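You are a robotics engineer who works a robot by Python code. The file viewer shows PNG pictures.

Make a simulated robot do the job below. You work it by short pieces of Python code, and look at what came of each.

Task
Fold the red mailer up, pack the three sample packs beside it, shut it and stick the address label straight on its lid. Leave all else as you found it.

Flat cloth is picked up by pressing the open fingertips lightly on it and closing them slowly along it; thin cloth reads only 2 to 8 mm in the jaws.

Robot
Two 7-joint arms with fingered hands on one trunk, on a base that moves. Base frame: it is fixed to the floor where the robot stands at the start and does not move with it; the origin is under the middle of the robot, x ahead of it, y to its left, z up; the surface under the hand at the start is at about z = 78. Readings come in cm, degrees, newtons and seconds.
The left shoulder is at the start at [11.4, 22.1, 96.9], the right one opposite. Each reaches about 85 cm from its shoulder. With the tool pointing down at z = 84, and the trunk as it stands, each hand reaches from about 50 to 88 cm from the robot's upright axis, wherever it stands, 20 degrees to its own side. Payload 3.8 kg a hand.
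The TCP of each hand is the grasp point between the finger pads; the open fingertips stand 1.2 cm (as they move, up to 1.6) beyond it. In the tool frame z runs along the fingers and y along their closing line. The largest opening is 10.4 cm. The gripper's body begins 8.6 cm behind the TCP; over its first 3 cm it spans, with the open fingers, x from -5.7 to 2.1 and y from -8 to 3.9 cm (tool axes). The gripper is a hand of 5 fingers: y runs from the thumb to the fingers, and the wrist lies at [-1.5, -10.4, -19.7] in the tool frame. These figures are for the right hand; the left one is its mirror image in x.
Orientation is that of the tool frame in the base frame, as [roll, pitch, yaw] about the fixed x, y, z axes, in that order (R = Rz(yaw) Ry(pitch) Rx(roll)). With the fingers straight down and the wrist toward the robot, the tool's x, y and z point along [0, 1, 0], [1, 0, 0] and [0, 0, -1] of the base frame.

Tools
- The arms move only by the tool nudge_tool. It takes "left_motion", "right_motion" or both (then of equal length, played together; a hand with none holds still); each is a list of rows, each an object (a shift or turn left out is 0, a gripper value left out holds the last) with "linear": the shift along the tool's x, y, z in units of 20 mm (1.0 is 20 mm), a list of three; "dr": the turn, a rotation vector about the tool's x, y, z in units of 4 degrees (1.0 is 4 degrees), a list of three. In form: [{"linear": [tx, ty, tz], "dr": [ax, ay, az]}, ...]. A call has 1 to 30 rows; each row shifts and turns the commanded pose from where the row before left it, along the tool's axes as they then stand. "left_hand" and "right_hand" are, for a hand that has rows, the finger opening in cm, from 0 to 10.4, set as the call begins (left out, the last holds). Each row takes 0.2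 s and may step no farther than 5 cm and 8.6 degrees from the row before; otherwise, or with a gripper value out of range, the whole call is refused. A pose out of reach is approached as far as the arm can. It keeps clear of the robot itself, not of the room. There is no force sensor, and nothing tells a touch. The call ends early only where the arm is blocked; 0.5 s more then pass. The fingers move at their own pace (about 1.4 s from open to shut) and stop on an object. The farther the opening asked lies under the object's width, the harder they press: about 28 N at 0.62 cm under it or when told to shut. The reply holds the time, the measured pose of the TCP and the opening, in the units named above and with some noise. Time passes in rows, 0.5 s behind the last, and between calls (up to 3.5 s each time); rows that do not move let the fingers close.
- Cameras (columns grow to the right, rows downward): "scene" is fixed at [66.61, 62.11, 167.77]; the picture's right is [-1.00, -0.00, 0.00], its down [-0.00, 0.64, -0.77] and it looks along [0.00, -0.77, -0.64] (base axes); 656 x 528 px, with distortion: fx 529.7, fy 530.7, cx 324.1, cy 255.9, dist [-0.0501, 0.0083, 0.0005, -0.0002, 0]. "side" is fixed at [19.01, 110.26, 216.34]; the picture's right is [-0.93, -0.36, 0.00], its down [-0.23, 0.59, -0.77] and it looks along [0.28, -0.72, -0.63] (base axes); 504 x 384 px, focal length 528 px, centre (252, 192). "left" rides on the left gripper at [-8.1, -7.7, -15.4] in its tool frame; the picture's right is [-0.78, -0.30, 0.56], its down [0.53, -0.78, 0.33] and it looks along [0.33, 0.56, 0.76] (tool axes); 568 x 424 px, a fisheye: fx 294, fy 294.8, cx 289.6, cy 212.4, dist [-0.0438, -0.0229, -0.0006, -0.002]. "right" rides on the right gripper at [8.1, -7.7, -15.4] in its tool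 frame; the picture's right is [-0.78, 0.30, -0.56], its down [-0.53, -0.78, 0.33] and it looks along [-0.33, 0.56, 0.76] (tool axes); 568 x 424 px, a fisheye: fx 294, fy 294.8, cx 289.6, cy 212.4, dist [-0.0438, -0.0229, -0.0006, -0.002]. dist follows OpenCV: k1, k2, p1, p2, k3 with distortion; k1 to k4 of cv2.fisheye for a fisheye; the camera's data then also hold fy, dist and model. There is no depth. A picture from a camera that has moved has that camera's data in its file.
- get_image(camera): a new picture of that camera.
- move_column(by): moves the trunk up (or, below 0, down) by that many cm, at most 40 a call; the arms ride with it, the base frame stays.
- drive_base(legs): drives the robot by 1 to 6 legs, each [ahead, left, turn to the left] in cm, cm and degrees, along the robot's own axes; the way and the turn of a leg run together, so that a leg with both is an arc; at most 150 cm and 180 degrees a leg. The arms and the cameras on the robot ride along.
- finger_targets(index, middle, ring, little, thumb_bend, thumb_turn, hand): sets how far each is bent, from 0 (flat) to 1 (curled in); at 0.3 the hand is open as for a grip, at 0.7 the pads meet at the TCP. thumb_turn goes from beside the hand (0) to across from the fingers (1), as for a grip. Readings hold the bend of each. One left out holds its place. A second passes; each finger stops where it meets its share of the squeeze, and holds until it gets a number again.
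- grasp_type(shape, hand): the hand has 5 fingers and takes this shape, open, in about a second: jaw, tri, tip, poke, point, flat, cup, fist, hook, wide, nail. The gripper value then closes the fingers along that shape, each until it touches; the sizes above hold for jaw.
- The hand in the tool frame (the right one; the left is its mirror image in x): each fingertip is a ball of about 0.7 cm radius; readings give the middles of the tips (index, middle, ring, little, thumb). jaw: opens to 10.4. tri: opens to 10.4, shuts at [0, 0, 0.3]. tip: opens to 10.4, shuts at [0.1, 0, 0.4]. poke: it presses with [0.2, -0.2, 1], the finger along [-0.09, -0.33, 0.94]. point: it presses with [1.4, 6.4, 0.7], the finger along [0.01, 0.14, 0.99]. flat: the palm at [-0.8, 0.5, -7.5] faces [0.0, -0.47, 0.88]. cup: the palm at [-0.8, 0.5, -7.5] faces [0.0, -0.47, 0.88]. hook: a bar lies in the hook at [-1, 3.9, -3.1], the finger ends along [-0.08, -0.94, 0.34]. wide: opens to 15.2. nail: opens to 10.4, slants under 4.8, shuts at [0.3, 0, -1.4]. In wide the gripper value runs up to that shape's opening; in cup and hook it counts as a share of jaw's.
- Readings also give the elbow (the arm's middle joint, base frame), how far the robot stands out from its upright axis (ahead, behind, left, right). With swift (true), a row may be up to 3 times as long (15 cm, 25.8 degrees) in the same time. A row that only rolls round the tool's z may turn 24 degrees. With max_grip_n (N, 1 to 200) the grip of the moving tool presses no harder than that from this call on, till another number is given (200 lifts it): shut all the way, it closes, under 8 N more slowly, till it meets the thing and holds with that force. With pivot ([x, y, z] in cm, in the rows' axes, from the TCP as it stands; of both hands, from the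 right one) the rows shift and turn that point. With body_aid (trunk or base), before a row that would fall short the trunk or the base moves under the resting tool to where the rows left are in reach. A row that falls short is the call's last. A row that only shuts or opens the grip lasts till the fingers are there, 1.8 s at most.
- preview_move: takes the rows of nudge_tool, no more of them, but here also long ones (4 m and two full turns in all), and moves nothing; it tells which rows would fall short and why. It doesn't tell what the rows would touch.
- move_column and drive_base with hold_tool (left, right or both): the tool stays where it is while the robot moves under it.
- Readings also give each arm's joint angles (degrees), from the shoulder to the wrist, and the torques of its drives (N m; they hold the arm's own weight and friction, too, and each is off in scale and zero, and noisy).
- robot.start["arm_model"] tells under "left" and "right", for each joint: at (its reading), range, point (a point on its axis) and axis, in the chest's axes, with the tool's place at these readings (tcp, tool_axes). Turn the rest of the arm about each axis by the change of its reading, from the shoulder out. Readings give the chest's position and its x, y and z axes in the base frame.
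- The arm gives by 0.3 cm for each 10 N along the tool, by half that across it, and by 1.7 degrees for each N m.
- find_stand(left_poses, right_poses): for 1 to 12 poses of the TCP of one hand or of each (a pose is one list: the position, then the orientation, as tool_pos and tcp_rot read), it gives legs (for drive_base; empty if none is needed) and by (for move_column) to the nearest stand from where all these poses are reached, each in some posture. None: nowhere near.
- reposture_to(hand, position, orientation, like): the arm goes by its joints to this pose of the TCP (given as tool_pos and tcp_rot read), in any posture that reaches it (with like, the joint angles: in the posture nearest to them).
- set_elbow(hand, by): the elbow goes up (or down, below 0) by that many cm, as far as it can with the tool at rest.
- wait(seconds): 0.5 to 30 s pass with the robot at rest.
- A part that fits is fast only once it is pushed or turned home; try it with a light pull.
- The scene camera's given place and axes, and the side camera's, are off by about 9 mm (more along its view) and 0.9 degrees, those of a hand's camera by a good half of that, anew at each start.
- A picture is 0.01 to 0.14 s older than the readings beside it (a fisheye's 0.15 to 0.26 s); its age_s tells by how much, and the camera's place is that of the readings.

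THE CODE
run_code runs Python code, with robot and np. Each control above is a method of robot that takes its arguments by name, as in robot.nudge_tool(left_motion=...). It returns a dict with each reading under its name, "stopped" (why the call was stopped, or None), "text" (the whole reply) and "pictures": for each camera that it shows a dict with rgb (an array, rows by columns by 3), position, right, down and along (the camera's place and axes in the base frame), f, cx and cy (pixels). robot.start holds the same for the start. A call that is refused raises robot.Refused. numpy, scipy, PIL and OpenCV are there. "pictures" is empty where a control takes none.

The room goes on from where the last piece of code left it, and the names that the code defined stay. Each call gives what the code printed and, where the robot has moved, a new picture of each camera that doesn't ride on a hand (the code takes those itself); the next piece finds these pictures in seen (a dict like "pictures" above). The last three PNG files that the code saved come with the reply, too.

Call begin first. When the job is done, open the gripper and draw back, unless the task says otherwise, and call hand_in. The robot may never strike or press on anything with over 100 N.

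Request:
begin()

```text
The code runs in /workdir/runs/start0.
time: 0.0
left_tool_pos: [43.99, 16.68, 100.0]
left_tcp_rot: [180.0, -0.1, 90.1]
left_finger_gap: 10.37
left_shape: jaw
left_bend: [0.3, 0.3, 0.3, 0.3, 0.3, 0.97]
left_fingertips: [[-0.61, 5.81, 0.23], [1.12, 5.9, 0.37], [2.73, 6.04, -0.05], [4.4, 5.76, -1.93], [0.02, -5.88, 0.23]]
left_joint angles: [114.7, 53.6, -44.4, 129.2, 84.9, -115.2, 66.5]
left_joint torques: [10.04, -0.86, 5.54, -2.64, -0.7, 0.25, -0.06]
left_elbow: [30.45, 44.25, 99.87]
right_tool_pos: [51.37, -18.14, 99.87]
right_tcp_rot: [-179.9, 0.0, 90.0]
right_finger_gap: 10.37
right_shape: jaw
right_bend: [0.3, 0.3, 0.3, 0.3, 0.3, 0.97]
right_fingertips: [[0.63, 5.83, 0.27], [-1.08, 5.86, 0.4], [-2.76, 5.91, -0.02], [-4.31, 5.71, -1.92], [-0.04, -5.93, 0.22]]
right_joint angles: [106.9, 48.2, -41.4, 117.8, -108.1, 114.4, -126.0]
right_joint torques: [9.39, -0.44, 4.25, -0.08, -0.55, -0.5, -0.13]
right_elbow: [32.41, -42.33, 97.35]
trunk travel left (down, up): [-7.5, 38.1]
robot x, y, heading: [-0.22, -0.35, -0.0]
stands out: [58.9, 31.6, 51.9, 50.4]
chest position: [7.75, 0.02, 98.42]
chest axes: [[0.9295, 0.0, -0.3689], [0.0, 1.0, 0.0], [0.3689, 0.0, 0.9295]]
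at 0 s; pictures: scene, side
```

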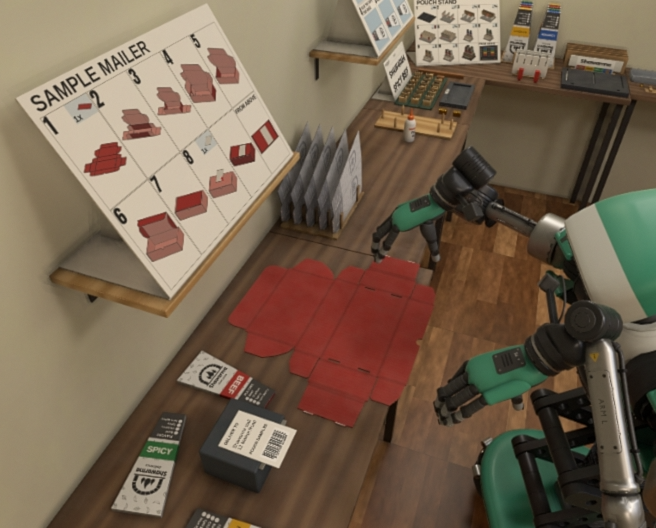

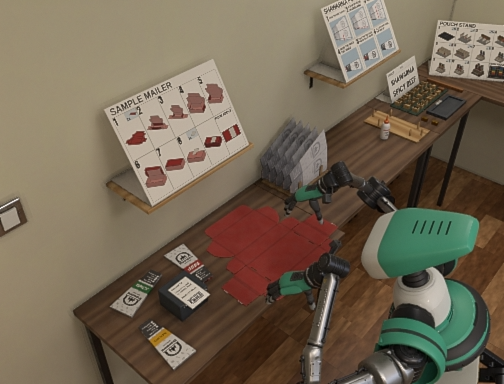

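```python
import numpy as np, cv2, json
from PIL import Image
print(robot.start.keys())
print({k:v for k,v in robot.start.items() if k not in ('pictures','text')})
P={}
for c in ['scene','side','left','right']:
    r=robot.get_image(camera=c)
    P[c]=r['pictures'][c]
    print(c,{k:v for k,v in P[c].items() if k!='rgb'})
def save(name,rgb,box=None,s=2):
    im=Image.fromarray(np.asarray(rgb).astype(np.uint8))
    if box: im=im.crop(box)
    im=im.resize((int(im.width*s),int(im.height*s)),Image.LANCZOS)
    im.save(name)
save('a.png',P['scene']['rgb'],(0,0,320,320),4)
save('b.png',P['left']['rgb'],None,2)
save('c.png',P['right']['rgb'],None,2)
```

```text
dict_keys(['stopped', 'text', 'time', 'left_tool_pos', 'left_tcp_rot', 'left_finger_gap', 'left_shape', 'left_bend', 'left_fingertips', 'left_joint angles', 'left_joint torques', 'left_elbow', 'right_tool_pos', 'right_tcp_rot', 'right_finger_gap', 'right_shape', 'right_bend', 'right_fingertips', 'right_joint angles', 'right_joint torques', 'right_elbow', 'trunk travel left (down, up)', 'robot x, y, heading', 'stands out', 'chest position', 'chest axes', 'pictures', 'arm_model'])
{'stopped': None, 'time': 0.0, 'left_tool_pos': [43.99, 16.68, 100.0], 'left_tcp_rot': [180.0, -0.1, 90.1], 'left_finger_gap': 10.37, 'left_shape': 'jaw', 'left_bend': [0.3, 0.3, 0.3, 0.3, 0.3, 0.97], 'left_fingertips': [[-0.61, 5.81, 0.23], [1.12, 5.9, 0.37], [2.73, 6.04, -0.05], [4.4, 5.76, -1.93], [0.02, -5.88, 0.23]], 'left_joint angles': [114.7, 53.6, -44.4, 129.2, 84.9, -115.2, 66.5], 'left_joint torques': [10.04, -0.86, 5.54, -2.64, -0.7, 0.25, -0.06], 'left_elbow': [30.45, 44.25, 99.87], 'right_tool_pos': [51.37, -18.14, 99.87], 'right_tcp_rot': [-179.9, 0.0, 90.0], 'right_finger_gap': 10.37, 'right_shape': 'jaw', 'right_bend': [0.3, 0.3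, 0.3, 0.3, 0.3, 0.97], 'right_fingertips': [[0.63, 5.83, 0.27], [-1.08, 5.86, 0.4], [-2.76, 5.91, -0.02], [-4.31, 5.71, -1.92], [-0.04, -5.93, 0.22]], 'right_joint angles': [106.9, 48.2, -41.4, 117.8, -108.1, 114.4, -126.0], 'right_joint torques': [9.39, -0.44, 4.25, -0.08, -0.55, -0.5, -0.13], 'right_elbow': [32.41, -42.33, 97.35], 'trunk travel left (down, up)': [-7.5, 38.1], 'robot x, y, heading': [-0.22, -0.35, -0.0], 'stands out': [58.9, 31.6, 51.9, 50.4], 'chest position': [7.75, 0.02, 98.42], 'chest axes': [[0.9295, 0.0, -0.3689], [0.0, 1.0, 0.0], [0.3689, 0.0, 0.9295]], 'arm_model': {'left': {'at': [114.67, 53.62, -44.38, 129.17, 84.86, -115.17, 66.51], 'range': [[-66.0, 170.0], [-23.0, 147.0], [-147.0, 147.0], [2.0, 144.0], [-164.0, 164.0], [-115.0, 115.0], [-172.0, 172.0]], 'point': [[3.96, 15.21, 0.02], [3.96, 22.11, 0.02], [8.68, 29.16, 2.19], [20.33, 44.39, 9.87], [20.12, 36.75, 17.64], [16.21, 18.24, 29.45], [20.91, 18.24, 26.59]], 'axis': [[0.0, -1.0, 0.0], [-0.4176, 0.0, 0.9086], [-0.539, -0.8051, -0.2477], [0.8149, -0.424, -0.3951], [0.1752, 0.8301, -0.5293], [-0.4773, -0.3986, -0.7832], [-0.8539, -0.0002, 0.5204]], 'slides': [False, False, False, False, False, False, False], 'tcp': [33.19, 16.74, 14.96], 'tool_axes': [[-0.0002, 1.0, 0.0], [0.9295, 0.0001, 0.3687], [0.3687, 0.0001, -0.9295]]}, 'right': {'at': [106.92, 48.22, -41.38, 117.77, -108.14, 114.35, -125.97], 'range': [[-66.0, 170.0], [-23.0, 147.0], [-147.0, 147.0], [2.0, 144.0], [-164.0, 164.0], [-115.0, 115.0], [-172.0, 172.0]], 'point': [[3.96, -15.21, 0.01], [3.96, -22.11, 0.01], [9.54, -28.64, 1.72], [23.32, -42.58, 8.23], [24.57, -36.19, 16.98], [22.94, -19.75, 31.96], [27.63, -19.75, 29.1]], 'axis': [[0.0, -1.0, 0.0], [0.2914, 0.0, -0.9566], [0.6373, -0.7457, 0.1941], [-0.7279, -0.4999,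 0.4693], [-0.0731, 0.7371, 0.6718], [-0.4212, 0.5877, -0.6908], [0.8537, -0.0001, -0.5207]], 'slides': [False, False, False, False, False, False, False], 'tcp': [39.91, -18.25, 17.47], 'tool_axes': [[0.0003, 1.0, 0.0003], [0.9297, -0.0004, 0.3684], [0.3684, 0.0001, -0.9297]]}}}
scene {'position': array([ 66.61,  62.11, 167.77]), 'right': array([-1.e+00, -7.e-04,  0.e+00]), 'down': array([-4.000e-04,  6.359e-01, -7.718e-01]), 'along': array([ 5.000e-04, -7.718e-01, -6.359e-01]), 'f': 529.7, 'cx': 324.1, 'cy': 255.9, 'fy': 530.7, 'dist': array([-0.0501,  0.0083,  0.0005, -0.0002,  0.    ]), 'model': 'radial', 'age_s': 0.074}
side {'position': array([ 19.01, 110.26, 216.34]), 'right': array([-0.9318, -0.363 ,  0.    ]), 'down': array([-0.23  ,  0.5904, -0.7737]), 'along': array([ 0.2808, -0.7209, -0.6336]), 'f': 527.5, 'cx': 252.0, 'cy': 192.0, 'age_s': 0.05}
left {'position': array([ 36.45,   8.7 , 115.37]), 'right': array([-0.2967, -0.7758, -0.5568]), 'down': array([-0.7772,  0.535 , -0.3312]), 'along': array([ 0.5548,  0.3344, -0.7617]), 'f': 294.0, 'cx': 289.6, 'cy': 212.4, 'fy': 294.8, 'dist': array([-0.0438, -0.0229, -0.0006, -0.002 ]), 'model': 'fisheye', 'age_s': 0.187}
right {'position': array([ 43.62, -10.15, 115.38]), 'right': array([ 0.2962, -0.7765,  0.5562]), 'down': array([-0.7766, -0.5347, -0.333 ]), 'along': array([ 0.5561, -0.3333, -0.7614]), 'f': 294.0, 'cx': 289.6, 'cy': 212.4, 'fy': 294.8, 'dist': array([-0.0438, -0.0229, -0.0006, -0.002 ]), 'model': 'fisheye', 'age_s': 0.213}
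at 0 s; pictures: a.png, b.png, c.png
```

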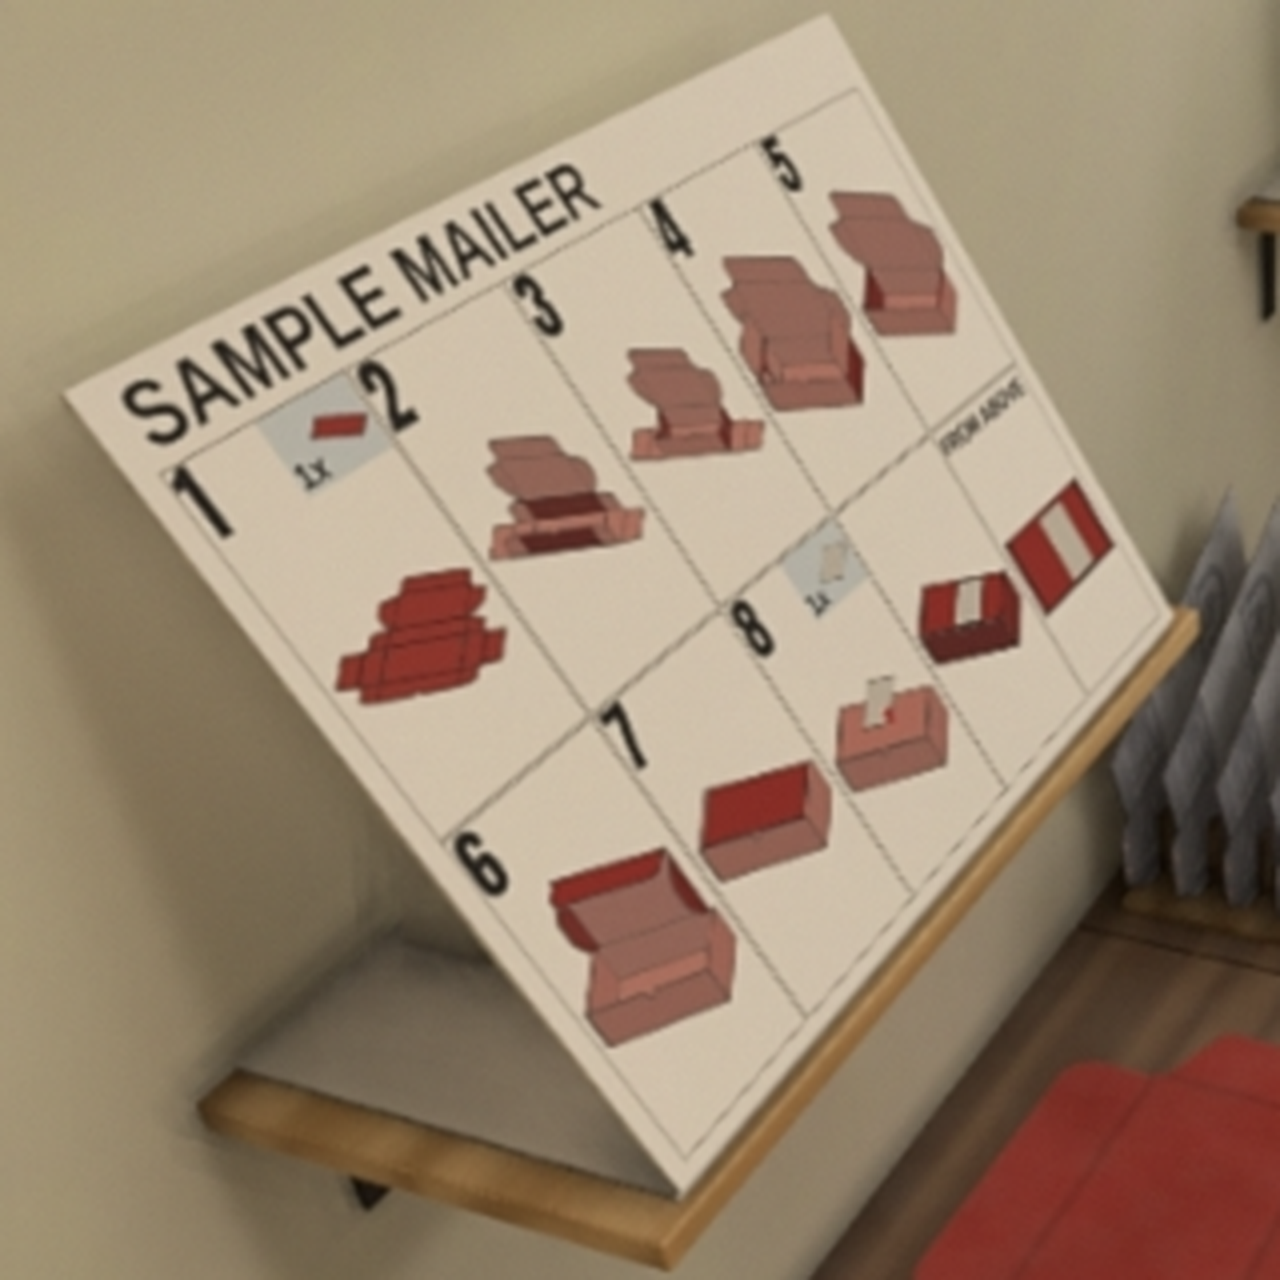

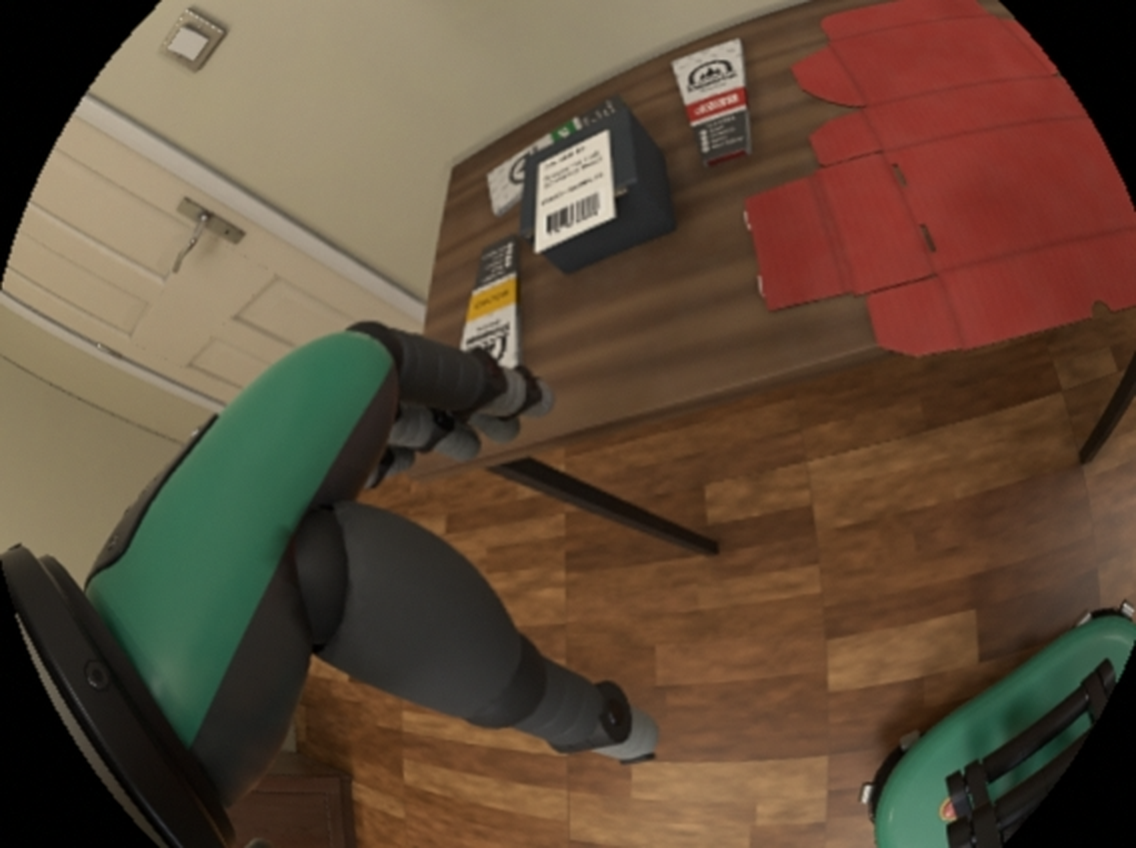

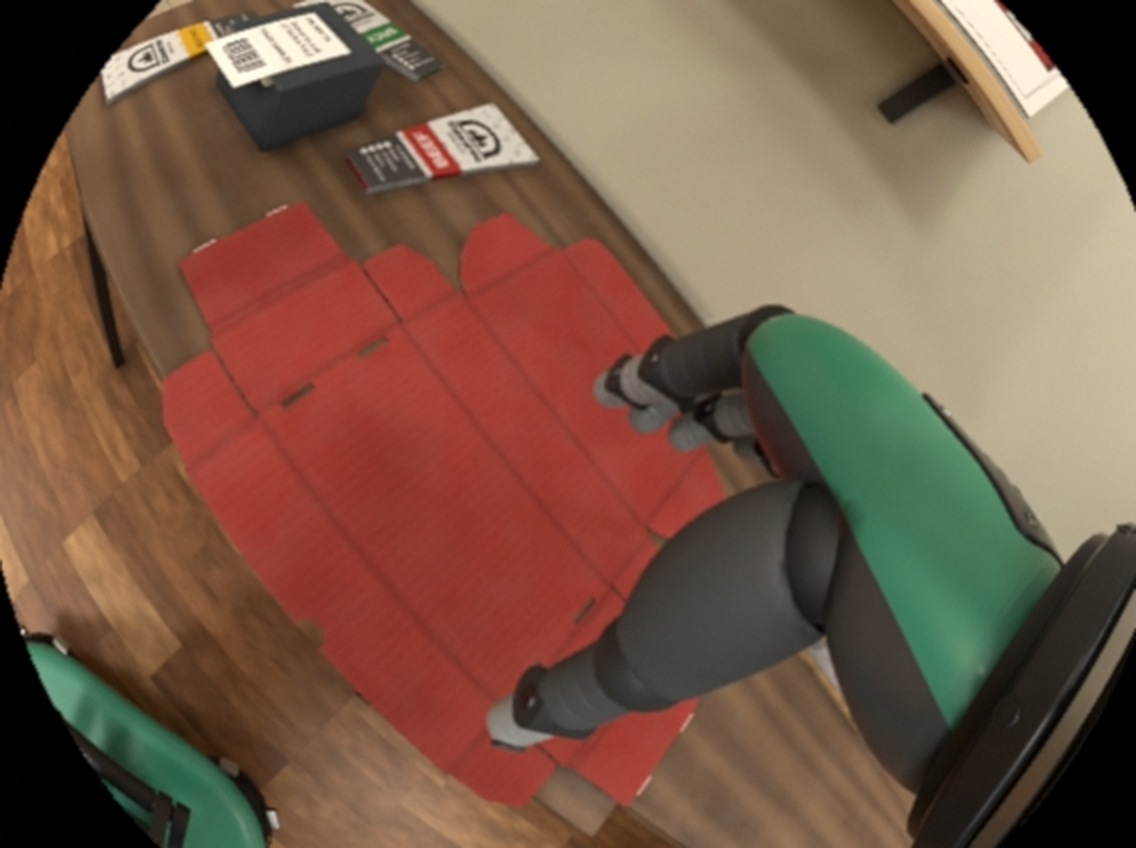

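```python
from scipy.spatial.transform import Rotation as Rot
from PIL import ImageDraw
def proj(p,X):
    X=np.asarray(X,float); d=X-p['position']
    x=d@p['right']; y=d@p['down']; z=d@p['along']
    fx=p['f']; fy=p.get('fy',fx); m=p.get('model',None)
    if m=='fisheye':
        r=np.hypot(x,y); th=np.arctan2(r,z); k=p['dist']
        td=th*(1+k[0]*th**2+k[1]*th**4+k[2]*th**6+k[3]*th**8)
        s=td/np.maximum(r,1e-9); u=x*s; v=y*s
        bad=th>1.25
        u=np.where(bad,50,u)
    else:
        u=x/z; v=y/z
        if m=='radial':
            k1,k2,p1,p2,k3=p['dist']; r2=u*u+v*v; c=1+k1*r2+k2*r2*r2+k3*r2**3
            u,v=u*c+2*p1*u*v+p2*(r2+2*u*u), v*c+p1*(r2+2*v*v)+2*p2*u*v
        u=np.where(z<=0,50,u)
    return np.stack([fx*u+p['cx'],fy*v+p['cy']],-1)
def ray(p,uv):
    fx=p['f']; fy=p.get('fy',fx); m=p.get('model',None)
    a=(uv[0]-p['cx'])/fx; b=(uv[1]-p['cy'])/fy
    if m=='fisheye':
        td=np.hypot(a,b); th=td; k=p['dist']
        for _ in range(30): th=td/(1+k[0]*th**2+k[1]*th**4+k[2]*th**6+k[3]*th**8)
        d=np.array([a/max(td,1e-9)*np.sin(th),b/max(td,1e-9)*np.sin(th),np.cos(th)])
    else:
        u,v=a,b
        if m=='radial':
            k1,k2,p1,p2,k3=p['dist']
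            for _ in range(20):
                r2=u*u+v*v; c=1+k1*r2+k2*r2*r2
                u,v=(a-2*p1*u*v-p2*(r2+2*u*u))/c,(b-p1*(r2+2*v*v)-2*p2*u*v)/c
        d=np.array([u,v,1.])
    w=d[0]*p['right']+d[1]*p['down']+d[2]*p['along']
    return w/np.linalg.norm(w)
def hit(p,uv,z=78.):
    w=ray(p,uv); return p['position']+w*(z-p['position'][2])/w[2]
def tri(obs):
    A=np.zeros((3,3)); b=np.zeros(3)
    for p,uv in obs:
        w=ray(p,uv); M=np.eye(3)-np.outer(w,w); A+=M; b+=M@p['position']
    X=np.linalg.solve(A,b)
    return X,[float(np.linalg.norm(proj(p,X)-uv)) for p,uv in obs]
def topview(p,name,xr=(40,105),yr=(-40,45),z=78.,s=14,grid=5):
    # picture: up=+x, left=+y
    H=int((xr[1]-xr[0])*s); W=int((yr[1]-yr[0])*s)
    xs=xr[1]-(np.arange(H)+.5)/s; ys=yr[1]-(np.arange(W)+.5)/s
    X,Y=np.meshgrid(xs,ys,indexing='ij')
    uv=proj(p,np.stack([X,Y,np.full_like(X,z)],-1)).astype(np.float32)
    im=cv2.remap(np.asarray(p['rgb']).astype(np.uint8),uv[...,0],uv[...,1],cv2.INTER_CUBIC)
    I=Image.fromarray(im); D=ImageDraw.Draw(I)
    if grid:
        for x in range(int(np.ceil(xr[0]/grid)*grid),int(xr[1])+1,grid):
            D.text((2,(xr[1]-x)*s-5),str(x),fill=(255,255,0))
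            for y in range(int(np.ceil(yr[0]/grid)*grid),int(yr[1])+1,grid):
                u=(yr[1]-y)*s; v=(xr[1]-x)*s
                D.line([u-3,v,u+3,v],fill=(0,255,255)); D.line([u,v-3,u,v+3],fill=(0,255,255))
        for y in range(int(np.ceil(yr[0]/grid)*grid),int(yr[1])+1,grid):
            D.text(((yr[1]-y)*s-6,2),str(y),fill=(255,255,0))
    if name: I.save(name)
    return im
topview(P['scene'],'a.png');topview(P['right'],'b.png');topview(P['left'],'c.png')
```

```text
at 0 s; pictures: a.png, b.png, c.png
```

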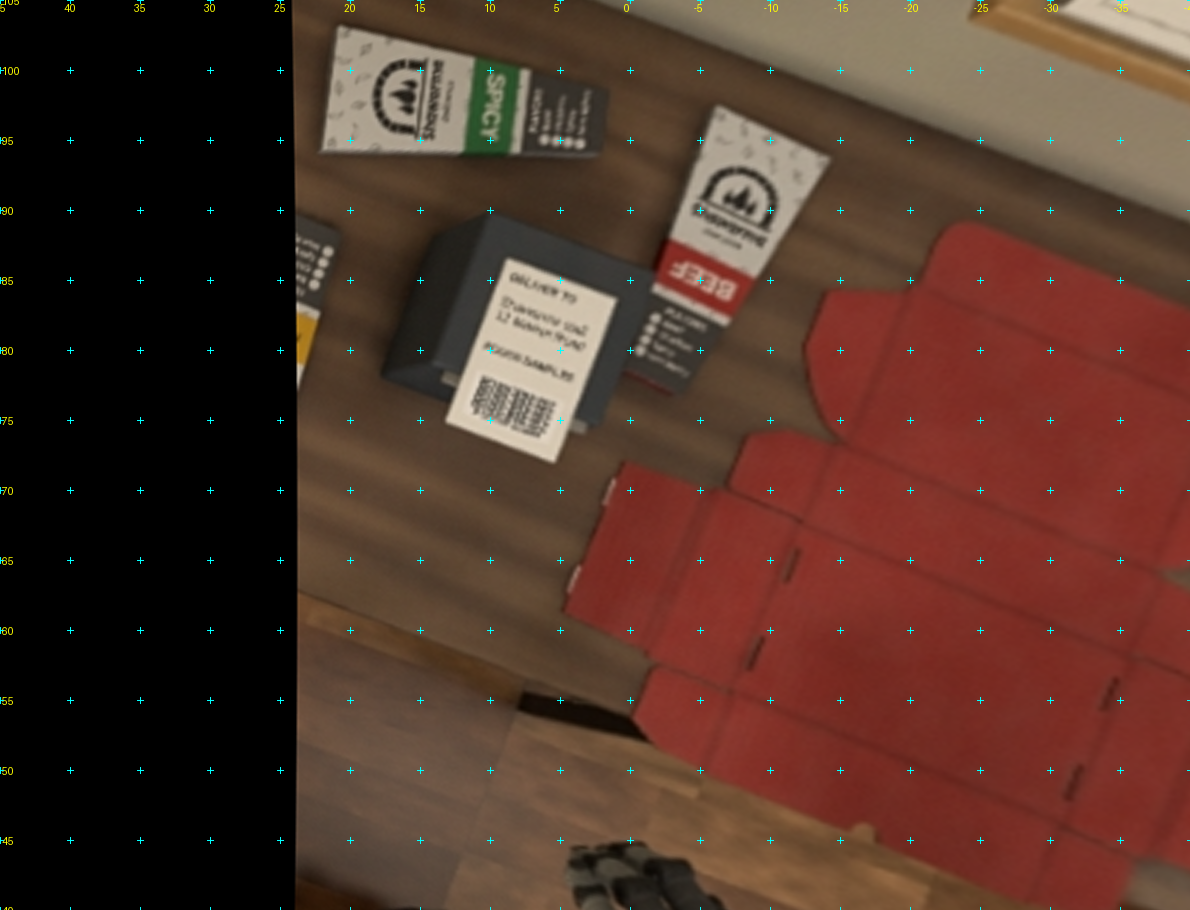

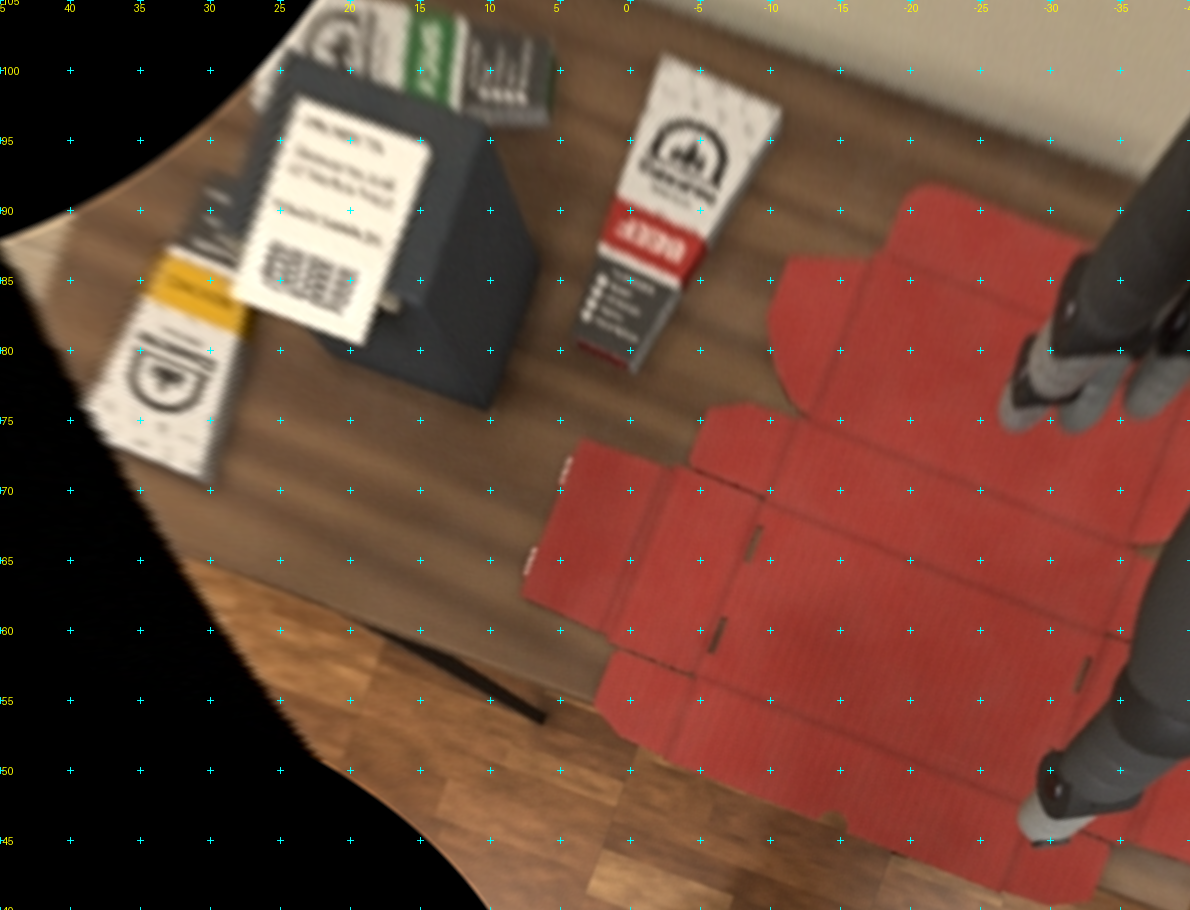

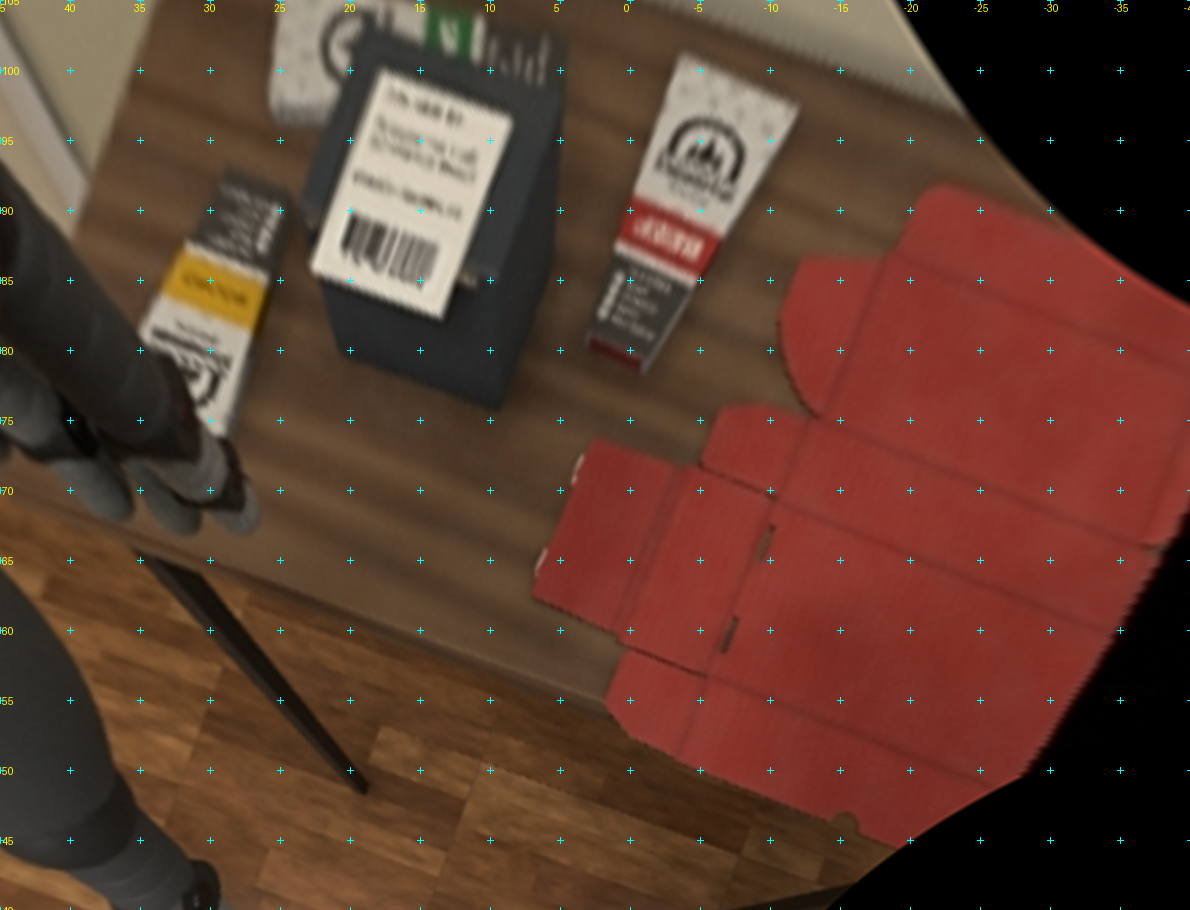

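```python
src=np.float32([[65,392],[828,14],[1175,612],[678,1195]])/4
dst=np.float32([[0,0],[1500,0],[1500,1000],[0,1000]])
Hm=cv2.getPerspectiveTransform(src,dst)
acc=np.mean([robot.get_image(camera='scene')['pictures']['scene']['rgb'].astype(float) for _ in range(4)],0)
Image.fromarray(cv2.warpPerspective(acc.astype(np.uint8),Hm,(1500,1000),flags=cv2.INTER_CUBIC)).save('a.png')
TH=np.radians(-20.5)
def Rz(a): return np.array([[np.cos(a),-np.sin(a),0],[np.sin(a),np.cos(a),0],[0,0,1]])
RW=Rz(TH)   # W->base
def camW(p):
    q=dict(p)
    for k in ['position','right','down','along']: q[k]=RW.T@np.asarray(p[k])
    return q
topview(camW(P['scene']),'b.png',(40,100),(-35,50));topview(camW(P['right']),'c.png',(40,100),(-35,50))
```

```text
at 0 s; pictures: a.png, b.png, c.png
```

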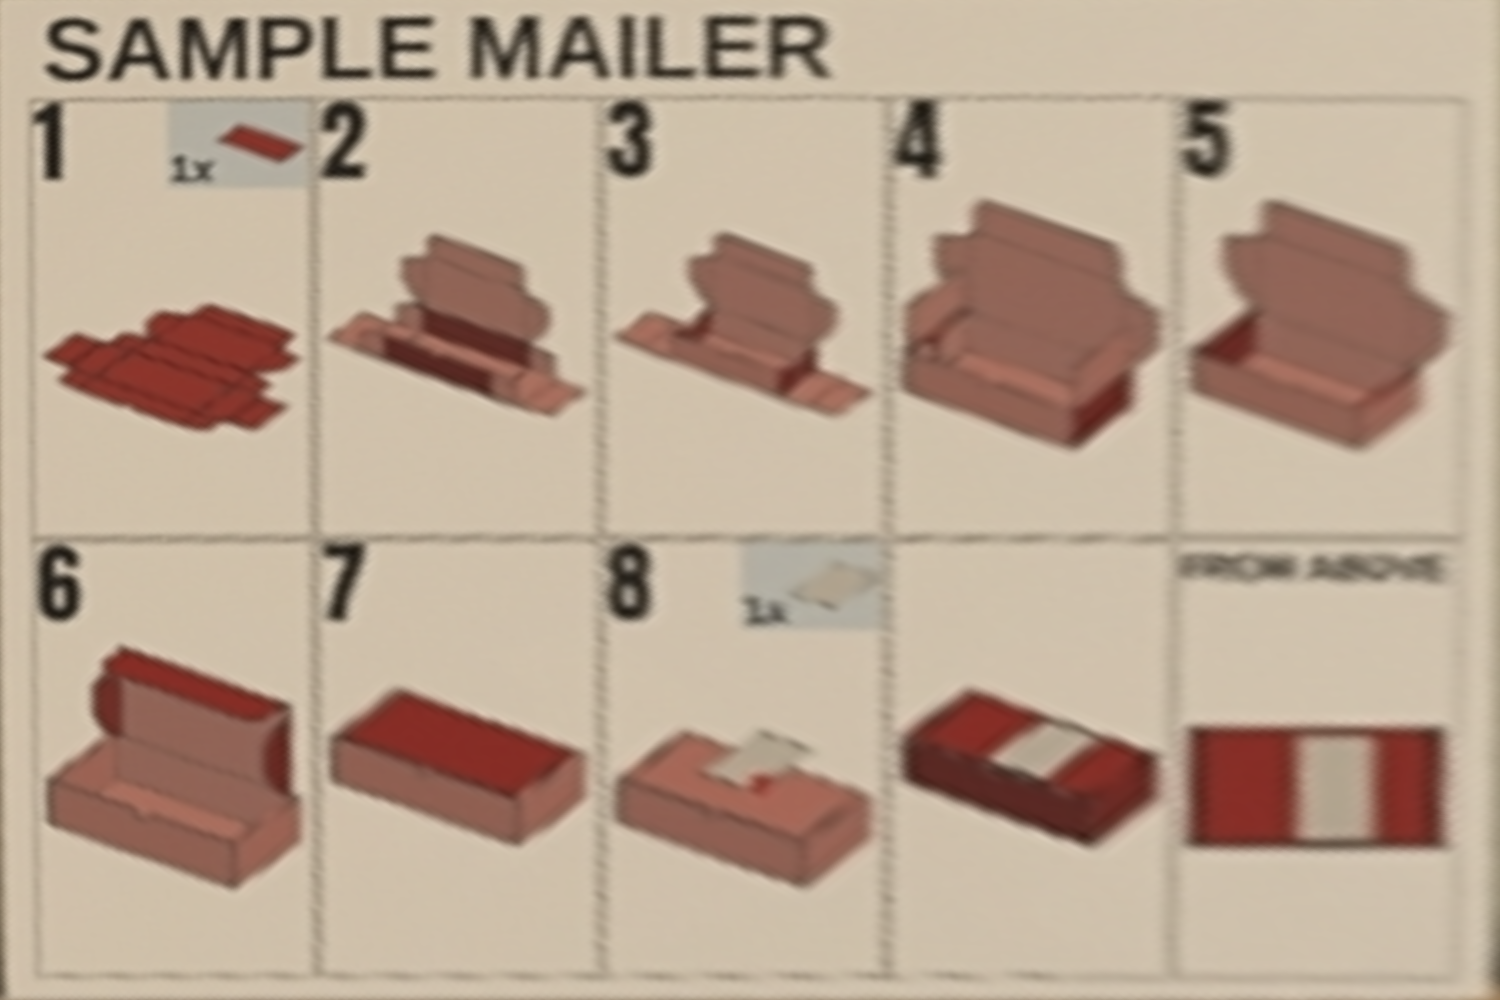

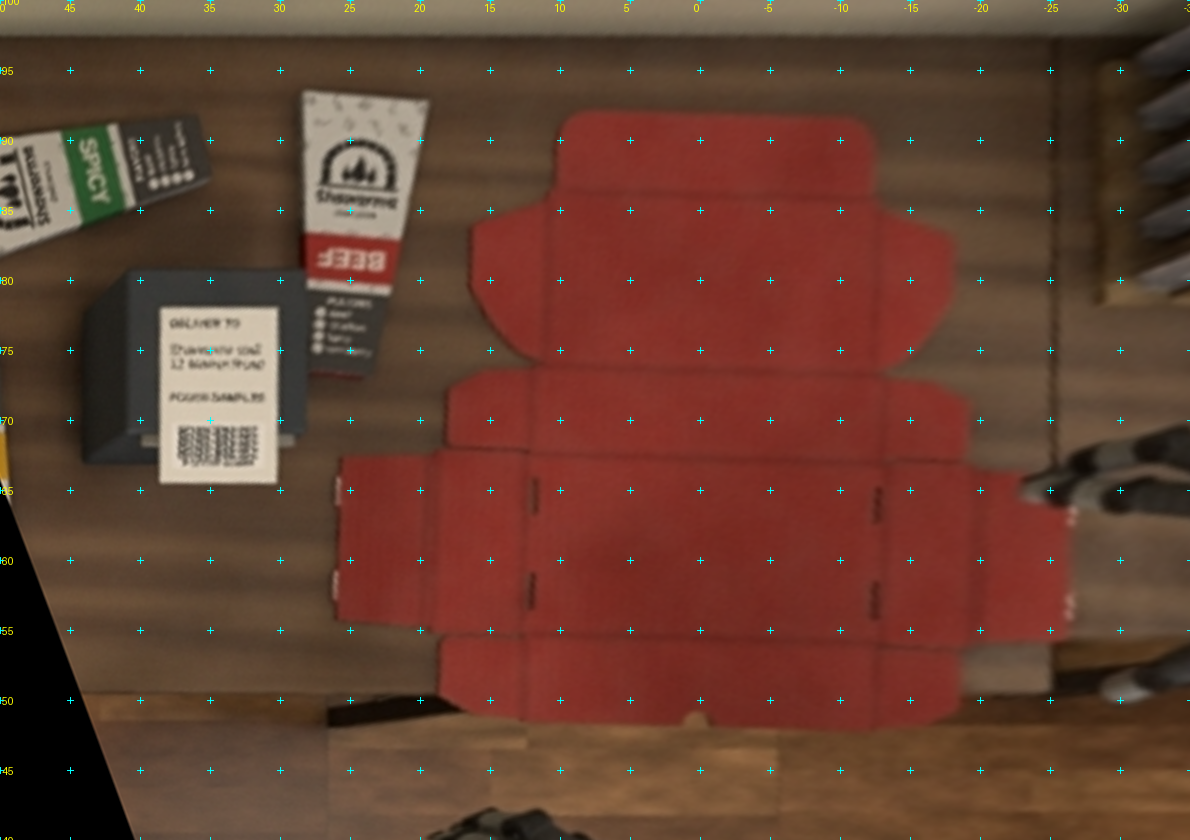

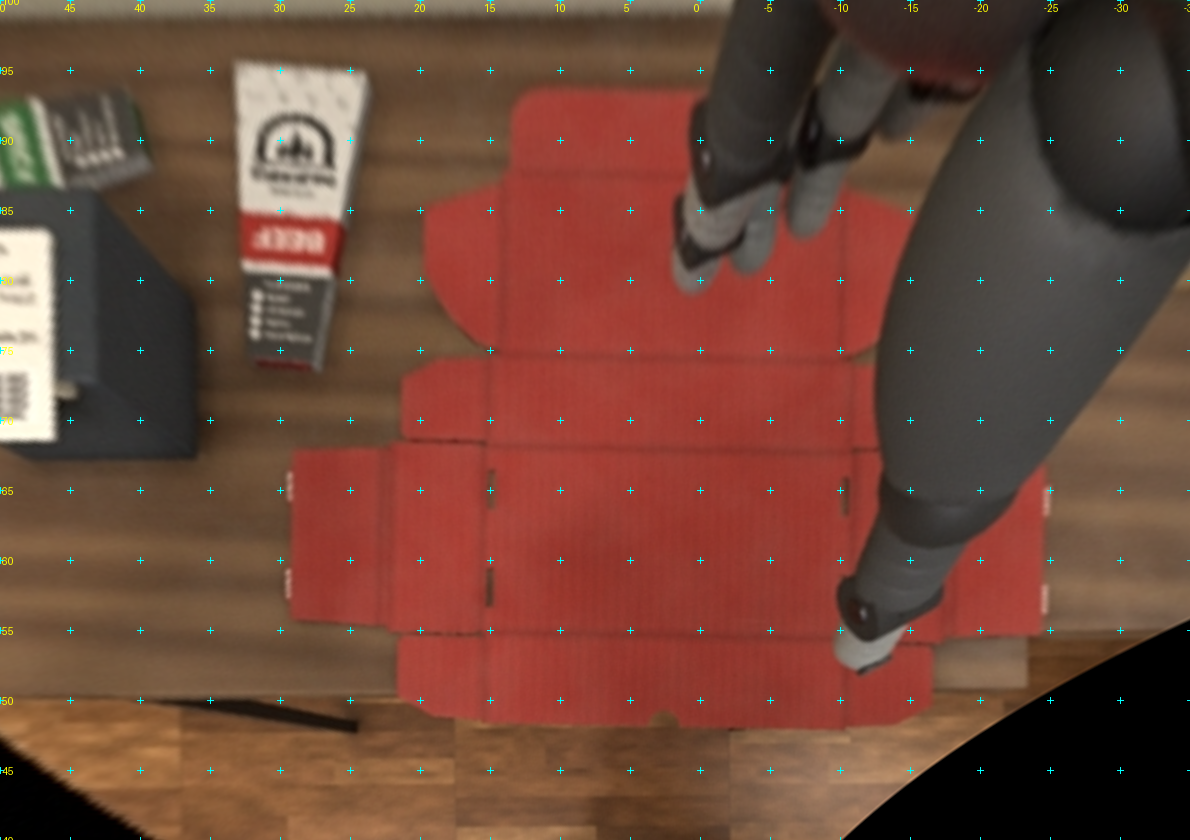

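```python
LAST={}
def upd(r):
    global LAST
    LAST=r
    if r.get('stopped'): print('STOPPED:',r['stopped'])
    return r
def meas(h,r=None):
    r=r or LAST
    return RW.T@np.array(r[h+'_tool_pos']), RW.T@Rot.from_euler('xyz',r[h+'_tcp_rot'],degrees=True).as_matrix()
CMD={}
def sync(h=None):
    for k in ([h] if h else ['left','right']): CMD[k]=meas(k)
R0=np.array([[0,1,0],[1,0,0],[0,0,-1.]]).T
def ori(yaw=0,pitch=0,roll=0):
    # yaw about W z; pitch>0: fingers swing toward the tool's +y (forward); roll>0: fingers swing to the left
    return Rot.from_euler('z',yaw,degrees=True).as_matrix()@Rot.from_euler('x',roll,degrees=True).as_matrix()@Rot.from_euler('y',-pitch,degrees=True).as_matrix()@R0
def tips(h,r=None):
    r=r or LAST
    p,R=meas(h,r); return p+np.array(r[h+'_fingertips'])@R.T
def show(r=None):
    r=r or LAST
    for h in ['left','right']:
        p,R=meas(h,r)
        e=''
        if h in CMD: e=' err %s ang %.1f'%(np.round(p-CMD[h][0],2),np.degrees(Rot.from_matrix(R@CMD[h][1].T).magnitude()))
        print(h,np.round(p,2),e,'gap',r[h+'_finger_gap'],'q',r[h+'_joint angles'])
np.set_printoptions(suppress=True,precision=2,linewidth=160)
r=upd(robot.drive_base(legs=[[0,0,-20.5]]))
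print(r['text']); sync(); show()
import time
```

```text
time: 1.6
left_tool_pos: [47.19, 0.21, 99.91]
left_tcp_rot: [179.9, 0.0, 69.5]
left_finger_gap: 10.37
left_shape: jaw
left_bend: [0.3, 0.3, 0.3, 0.3, 0.3, 0.97]
left_fingertips: [[-0.61, 5.81, 0.23], [1.12, 5.9, 0.37], [2.73, 6.04, -0.05], [4.4, 5.76, -1.93], [0.02, -5.88, 0.23]]
left_joint angles: [114.7, 53.6, -44.4, 129.2, 84.9, -115.2, 66.5]
left_joint torques: [9.79, -0.35, 5.41, -2.23, -0.66, 0.37, -0.08]
left_elbow: [44.01, 31.02, 100.21]
right_tool_pos: [41.7, -35.11, 99.85]
right_tcp_rot: [180.0, 0.0, 69.5]
right_finger_gap: 10.37
right_shape: jaw
right_bend: [0.3, 0.3, 0.3, 0.3, 0.3, 0.97]
right_fingertips: [[0.63, 5.83, 0.27], [-1.08, 5.86, 0.4], [-2.76, 5.91, -0.02], [-4.31, 5.71, -1.92], [-0.04, -5.93, 0.22]]
right_joint angles: [106.9, 48.2, -41.4, 117.8, -108.1, 114.3, -126.0]
right_joint torques: [9.62, -0.55, 4.21, -0.47, -0.61, -0.35, -0.2]
right_elbow: [15.46, -51.31, 97.36]
trunk travel left (down, up): [-7.5, 38.1]
robot x, y, heading: [-0.09, -0.51, -20.5]
stands out: [58.9, 35.6, 52.0, 50.4]
chest position: [7.24, -2.67, 98.34]
chest axes: [[0.8703, -0.3264, -0.3689], [0.351, 0.9364, -0.0005], [0.3456, -0.1291, 0.9295]]
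left [44.13 16.72 99.91]  err [0. 0. 0.] ang 0.0 gap 10.37 q [114.7, 53.6, -44.4, 129.2, 84.9, -115.2, 66.5]
right [ 51.36 -18.28  99.85]  err [0. 0. 0.] ang 0.0 gap 10.37 q [106.9, 48.2, -41.4, 117.8, -108.1, 114.3, -126.0]
at 2 s; pictures: scene, side
```

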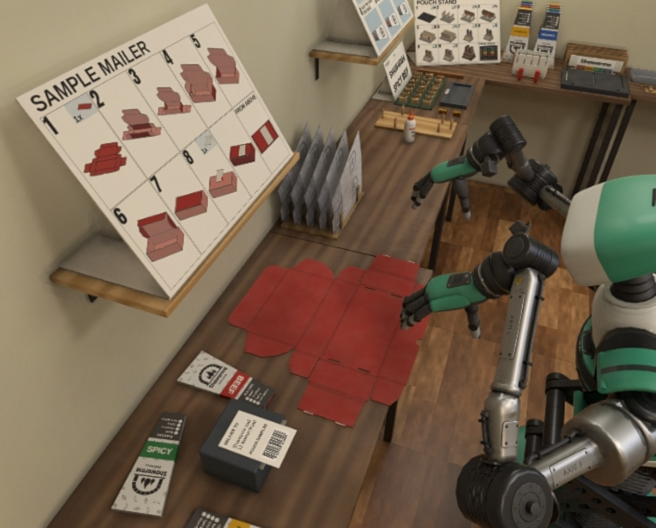

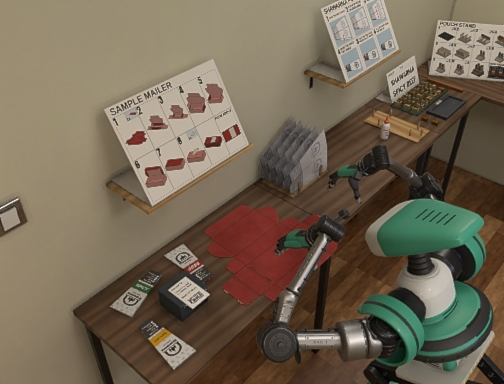

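```python
from scipy.spatial.transform import Slerp
from scipy.optimize import least_squares
def rows_of(start,poses):
    out=[]; p,R=start
    for q,S in poses:
        out.append({'linear':[float(v) for v in R.T@(np.asarray(q)-p)/2.0],'dr':[float(v) for v in np.degrees(Rot.from_matrix(R.T@S).as_rotvec())/4.0]})
        p,R=np.asarray(q,float),S
    return out
def nsteps(a,b,step,astep):
    return max(1,int(np.ceil(np.linalg.norm(np.asarray(b[0])-a[0])/step-1e-6)),int(np.ceil(np.degrees(Rot.from_matrix(a[1].T@b[1]).magnitude())/astep-1e-6)))
def interp(a,b,n):
    rv=Rot.from_matrix(a[1].T@b[1]).as_rotvec()
    return [(a[0]+(np.asarray(b[0])-a[0])*k/n, a[1]@Rot.from_rotvec(rv*k/n).as_matrix()) for k in range(1,n+1)]
def plan(L=None,R=None,step=2.5,astep=6):
    W={'left':L,'right':R}; W={h:([w] if isinstance(w,tuple) else list(w)) for h,w in W.items() if w is not None}
    m=max(len(w) for w in W.values())
    cur={h:CMD[h] for h in W}; path={h:[] for h in W}
    for i in range(m):
        tg={}
        for h in W:
            w=W[h][min(i,len(W[h])-1)]
            tg[h]=(np.asarray(cur[h][0] if w[0] is None else w[0],float), cur[h][1] if w[1] is None else w[1])
        n=max(nsteps(cur[h],tg[h],step,astep) for h in W)
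        for h in W: path[h]+=interp(cur[h],tg[h],n); cur[h]=tg[h]
    return path
def go(L=None,R=None,step=2.5,astep=6,lh=None,rh=None,quiet=False,**kw):
    path=plan(L,R,step,astep); n=len(next(iter(path.values())))
    for i in range(0,n,30):
        a=dict(kw)
        for h in path: a[h+'_motion']=rows_of(CMD[h],path[h][i:i+30])
        if lh is not None and i==0: a['left_hand']=lh
        if rh is not None and i==0: a['right_hand']=rh
        r=upd(robot.nudge_tool(**a))
        for h in path: CMD[h]=path[h][i:i+30][-1]
        if r['stopped']:
            print(r['text'][:600]); show(); 
            for h in path: sync(h)
            return False
    if not quiet: show()
    return True
def prev(L=None,R=None,step=2.5,astep=6):
    path=plan(L,R,step,astep); n=len(next(iter(path.values())))
    k=int(np.ceil(n/30))
    a={h+'_motion':rows_of(CMD[h],path[h][::-1][::k][::-1]) for h in path}
    r=robot.preview_move(**a); print(r['text']); return r
def rel(h,d): return (CMD[h][0]+np.asarray(d,float),CMD[h][1])
AM=robot.start['arm_model']
def chest(r=None):
    r=r or LAST
    return RW.T@np.array(r['chest position']), RW.T@np.array(r['chest axes']).T
def fk(h,q,ch=None,full=False):
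    m=AM[h]; R=np.eye(3); t=np.zeros(3); pts=[];axs=[]
    for i in range(7):
        a=np.array(m['axis'][i]); a/=np.linalg.norm(a); p=np.array(m['point'][i])
        pts.append(R@p+t); axs.append(R@a)
        Ri=Rot.from_rotvec(a*np.radians(q[i]-m['at'][i])).as_matrix()
        t=R@(p-Ri@p)+t; R=R@Ri
    c,C=ch or chest()
    P_=C@(R@np.array(m['tcp'])+t)+c; Rt=C@R@np.array(m['tool_axes']).T
    if full: return P_,Rt,np.array(pts)@C.T+c,np.array(axs)@C.T
    return P_,Rt
def ik(h,p,R,q0=None,ch=None,margin=2):
    rg=np.array(AM[h]['range']); q0=np.clip(np.array(q0 if q0 is not None else LAST[h+'_joint angles'],float),rg[:,0]+margin+.01,rg[:,1]-margin-.01)
    def f(q):
        a,B=fk(h,q,ch); return np.r_[a-p,np.degrees(Rot.from_matrix(B@R.T).as_rotvec())*.3,(q-q0)*.002]
    s=least_squares(f,q0,bounds=(rg[:,0]+margin,rg[:,1]-margin))
    return s.x,np.linalg.norm(s.fun[:6])
for h in ['left','right']: print(fk(h,LAST[h+'_joint angles'],full=True))
S=camW(P['scene']); D=camW(P['side'])
print('shelf FL',tri([(S,(167,314)),(D,(151,213))]))
print('shelf FR',tri([(S,(298,155)),(D,(252,146))]))
print('board TL',tri([(S,(16,98)),(D,(103,92))]))
print('label',tri([(S,(239,410)),(D,(186,277))]),tri([(S,(297,430)),(D,(209,293))]),tri([(S,(279,467)),(D,(190,309))]))
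prev(L=([58,16,100],R0),R=([58,-16,100],R0))
```

```text
(array([44.07, 16.74, 99.99]), array([[ 0.,  1., -0.],
       [ 1., -0.,  0.],
       [ 0., -0., -1.]]), array([[ 11.42,  15.24,  96.89],
       [ 11.42,  22.14,  96.89],
       [ 16.62,  29.19,  97.16],
       [ 30.3 ,  44.4 , 100.  ],
       [ 32.95,  36.76, 107.3 ],
       [ 33.64,  18.24, 119.72],
       [ 36.96,  18.24, 115.33]]), array([[-0.  , -1.  ,  0.  ],
       [-0.05,  0.  ,  1.  ],
       [-0.59, -0.8 , -0.03],
       [ 0.61, -0.42, -0.67],
       [-0.03,  0.83, -0.56],
       [-0.73, -0.4 , -0.55],
       [-0.6 ,  0.  ,  0.8 ]]))
(array([ 51.23, -18.21,  99.84]), array([[-0.,  1., -0.],
       [ 1.,  0., -0.],
       [-0., -0., -1.]]), array([[ 11.39, -15.18,  96.9 ],
       [ 11.38, -22.08,  96.9 ],
       [ 17.2 , -28.61,  96.43],
       [ 32.4 , -42.56,  97.4 ],
       [ 36.79, -36.16, 105.06],
       [ 40.81, -19.71, 119.57],
       [ 44.11, -19.71, 115.18]]), array([[-0.  , -1.  ,  0.  ],
       [-0.08, -0.  , -1.  ],
       [ 0.66, -0.75, -0.05],
       [-0.5 , -0.5 ,  0.71],
       [ 0.18,  0.74,  0.65],
       [-0.65,  0.59, -0.49],
       [ 0.6 ,  0.  , -0.8 ]]))
shelf FL (array([ 76.76,  43.89, 116.67]), [10.238097777177172, 4.675165528186019])
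shelf FR (array([ 74.09,   4.17, 120.58]), [6.2390587205034, 3.4076425311585954])
board TL (array([ 98.1 ,  38.2 , 143.19]), [13.00105118091806, 5.105034610194628])
label (array([75.91, 34.03, 81.63]), [8.581769889184338, 4.631553641063752]) (array([63.42, 35.36, 84.22]), [8.042267825648159, 4.283478717851335]) (array([63.89, 42.84, 83.18]), [11.241981504876478, 5.767111641732289])
every row is in reach
left fingertips at the last pose, as now bent (base frame): [[65.1, -7.9, 99.8], [65.8, -6.4, 99.7], [66.5, -4.8, 100.1], [66.8, -3.3, 102.0], [54.4, -3.3, 99.9]]
right fingertips at the last pose, as now bent (base frame): [[54.3, -36.8, 99.7], [53.8, -38.4, 99.6], [53.2, -40.0, 100.0], [52.5, -41.3, 101.9], [43.1, -33.2, 99.8]]
at 2 s; pictures: scene, side
```

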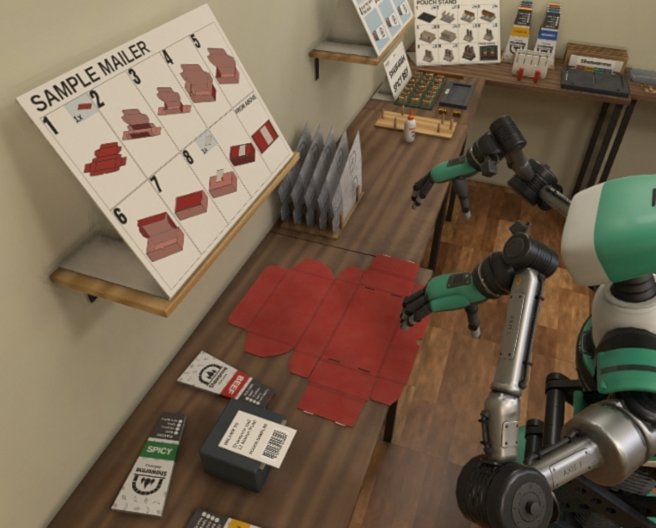

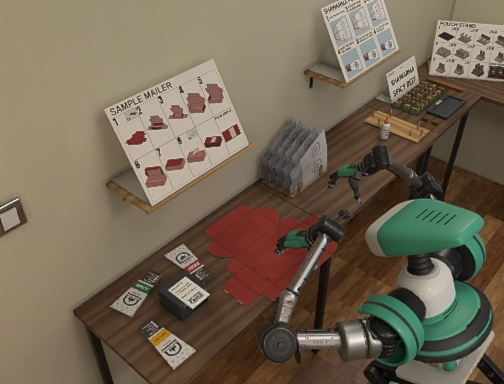

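```python
SH=[]
def snap(c,n=1):
    rs=[robot.get_image(camera=c) for _ in range(n)]
    r=rs[-1]; p=camW(r['pictures'][c])
    if n>1: p['rgb']=np.mean([x['pictures'][c]['rgb'].astype(float) for x in rs],0).round().astype(np.uint8)
    p['cam']=c
    return p
print(robot.get_image(camera='left').keys())
def both():
    a=snap('left'); b=snap('right'); SH.extend([a,b]); return a,b
both()
go(L=([58,18,100],ori(0,0)),R=([58,-18,100],ori(0,0))); both()
go(L=([62,20,92],ori(-25,10)),R=([62,-18,92],ori(25,10))); a,b=both()
save('a.png',a['rgb']); save('b.png',b['rgb'])
```

```text
dict_keys(['stopped', 'text', 'taken', 'pictures'])
left [ 58.    18.01 100.13]  err [0.   0.01 0.13] ang 0.0 gap 10.37 q [121.6, 48.6, -62.6, 103.7, 74.4, -100.2, 49.5]
right [ 57.83 -17.9  100.07]  err [-0.17  0.1   0.07] ang 0.1 gap 10.35 q [115.9, 46.6, -55.4, 104.5, -109.3, 104.1, -131.3]
left [62.05 20.05 92.12]  err [0.05 0.05 0.12] ang 0.5 gap 10.37 q [105.9, 62.3, -61.4, 108.4, 78.3, -69.3, 21.2]
right [ 61.8  -17.99  92.04]  err [-0.2   0.01  0.04] ang 0.2 gap 10.35 q [98.7, 57.6, -52.7, 109.1, -106.4, 73.8, -157.1]
at 6 s; pictures: scene, side, a.png, b.png
```

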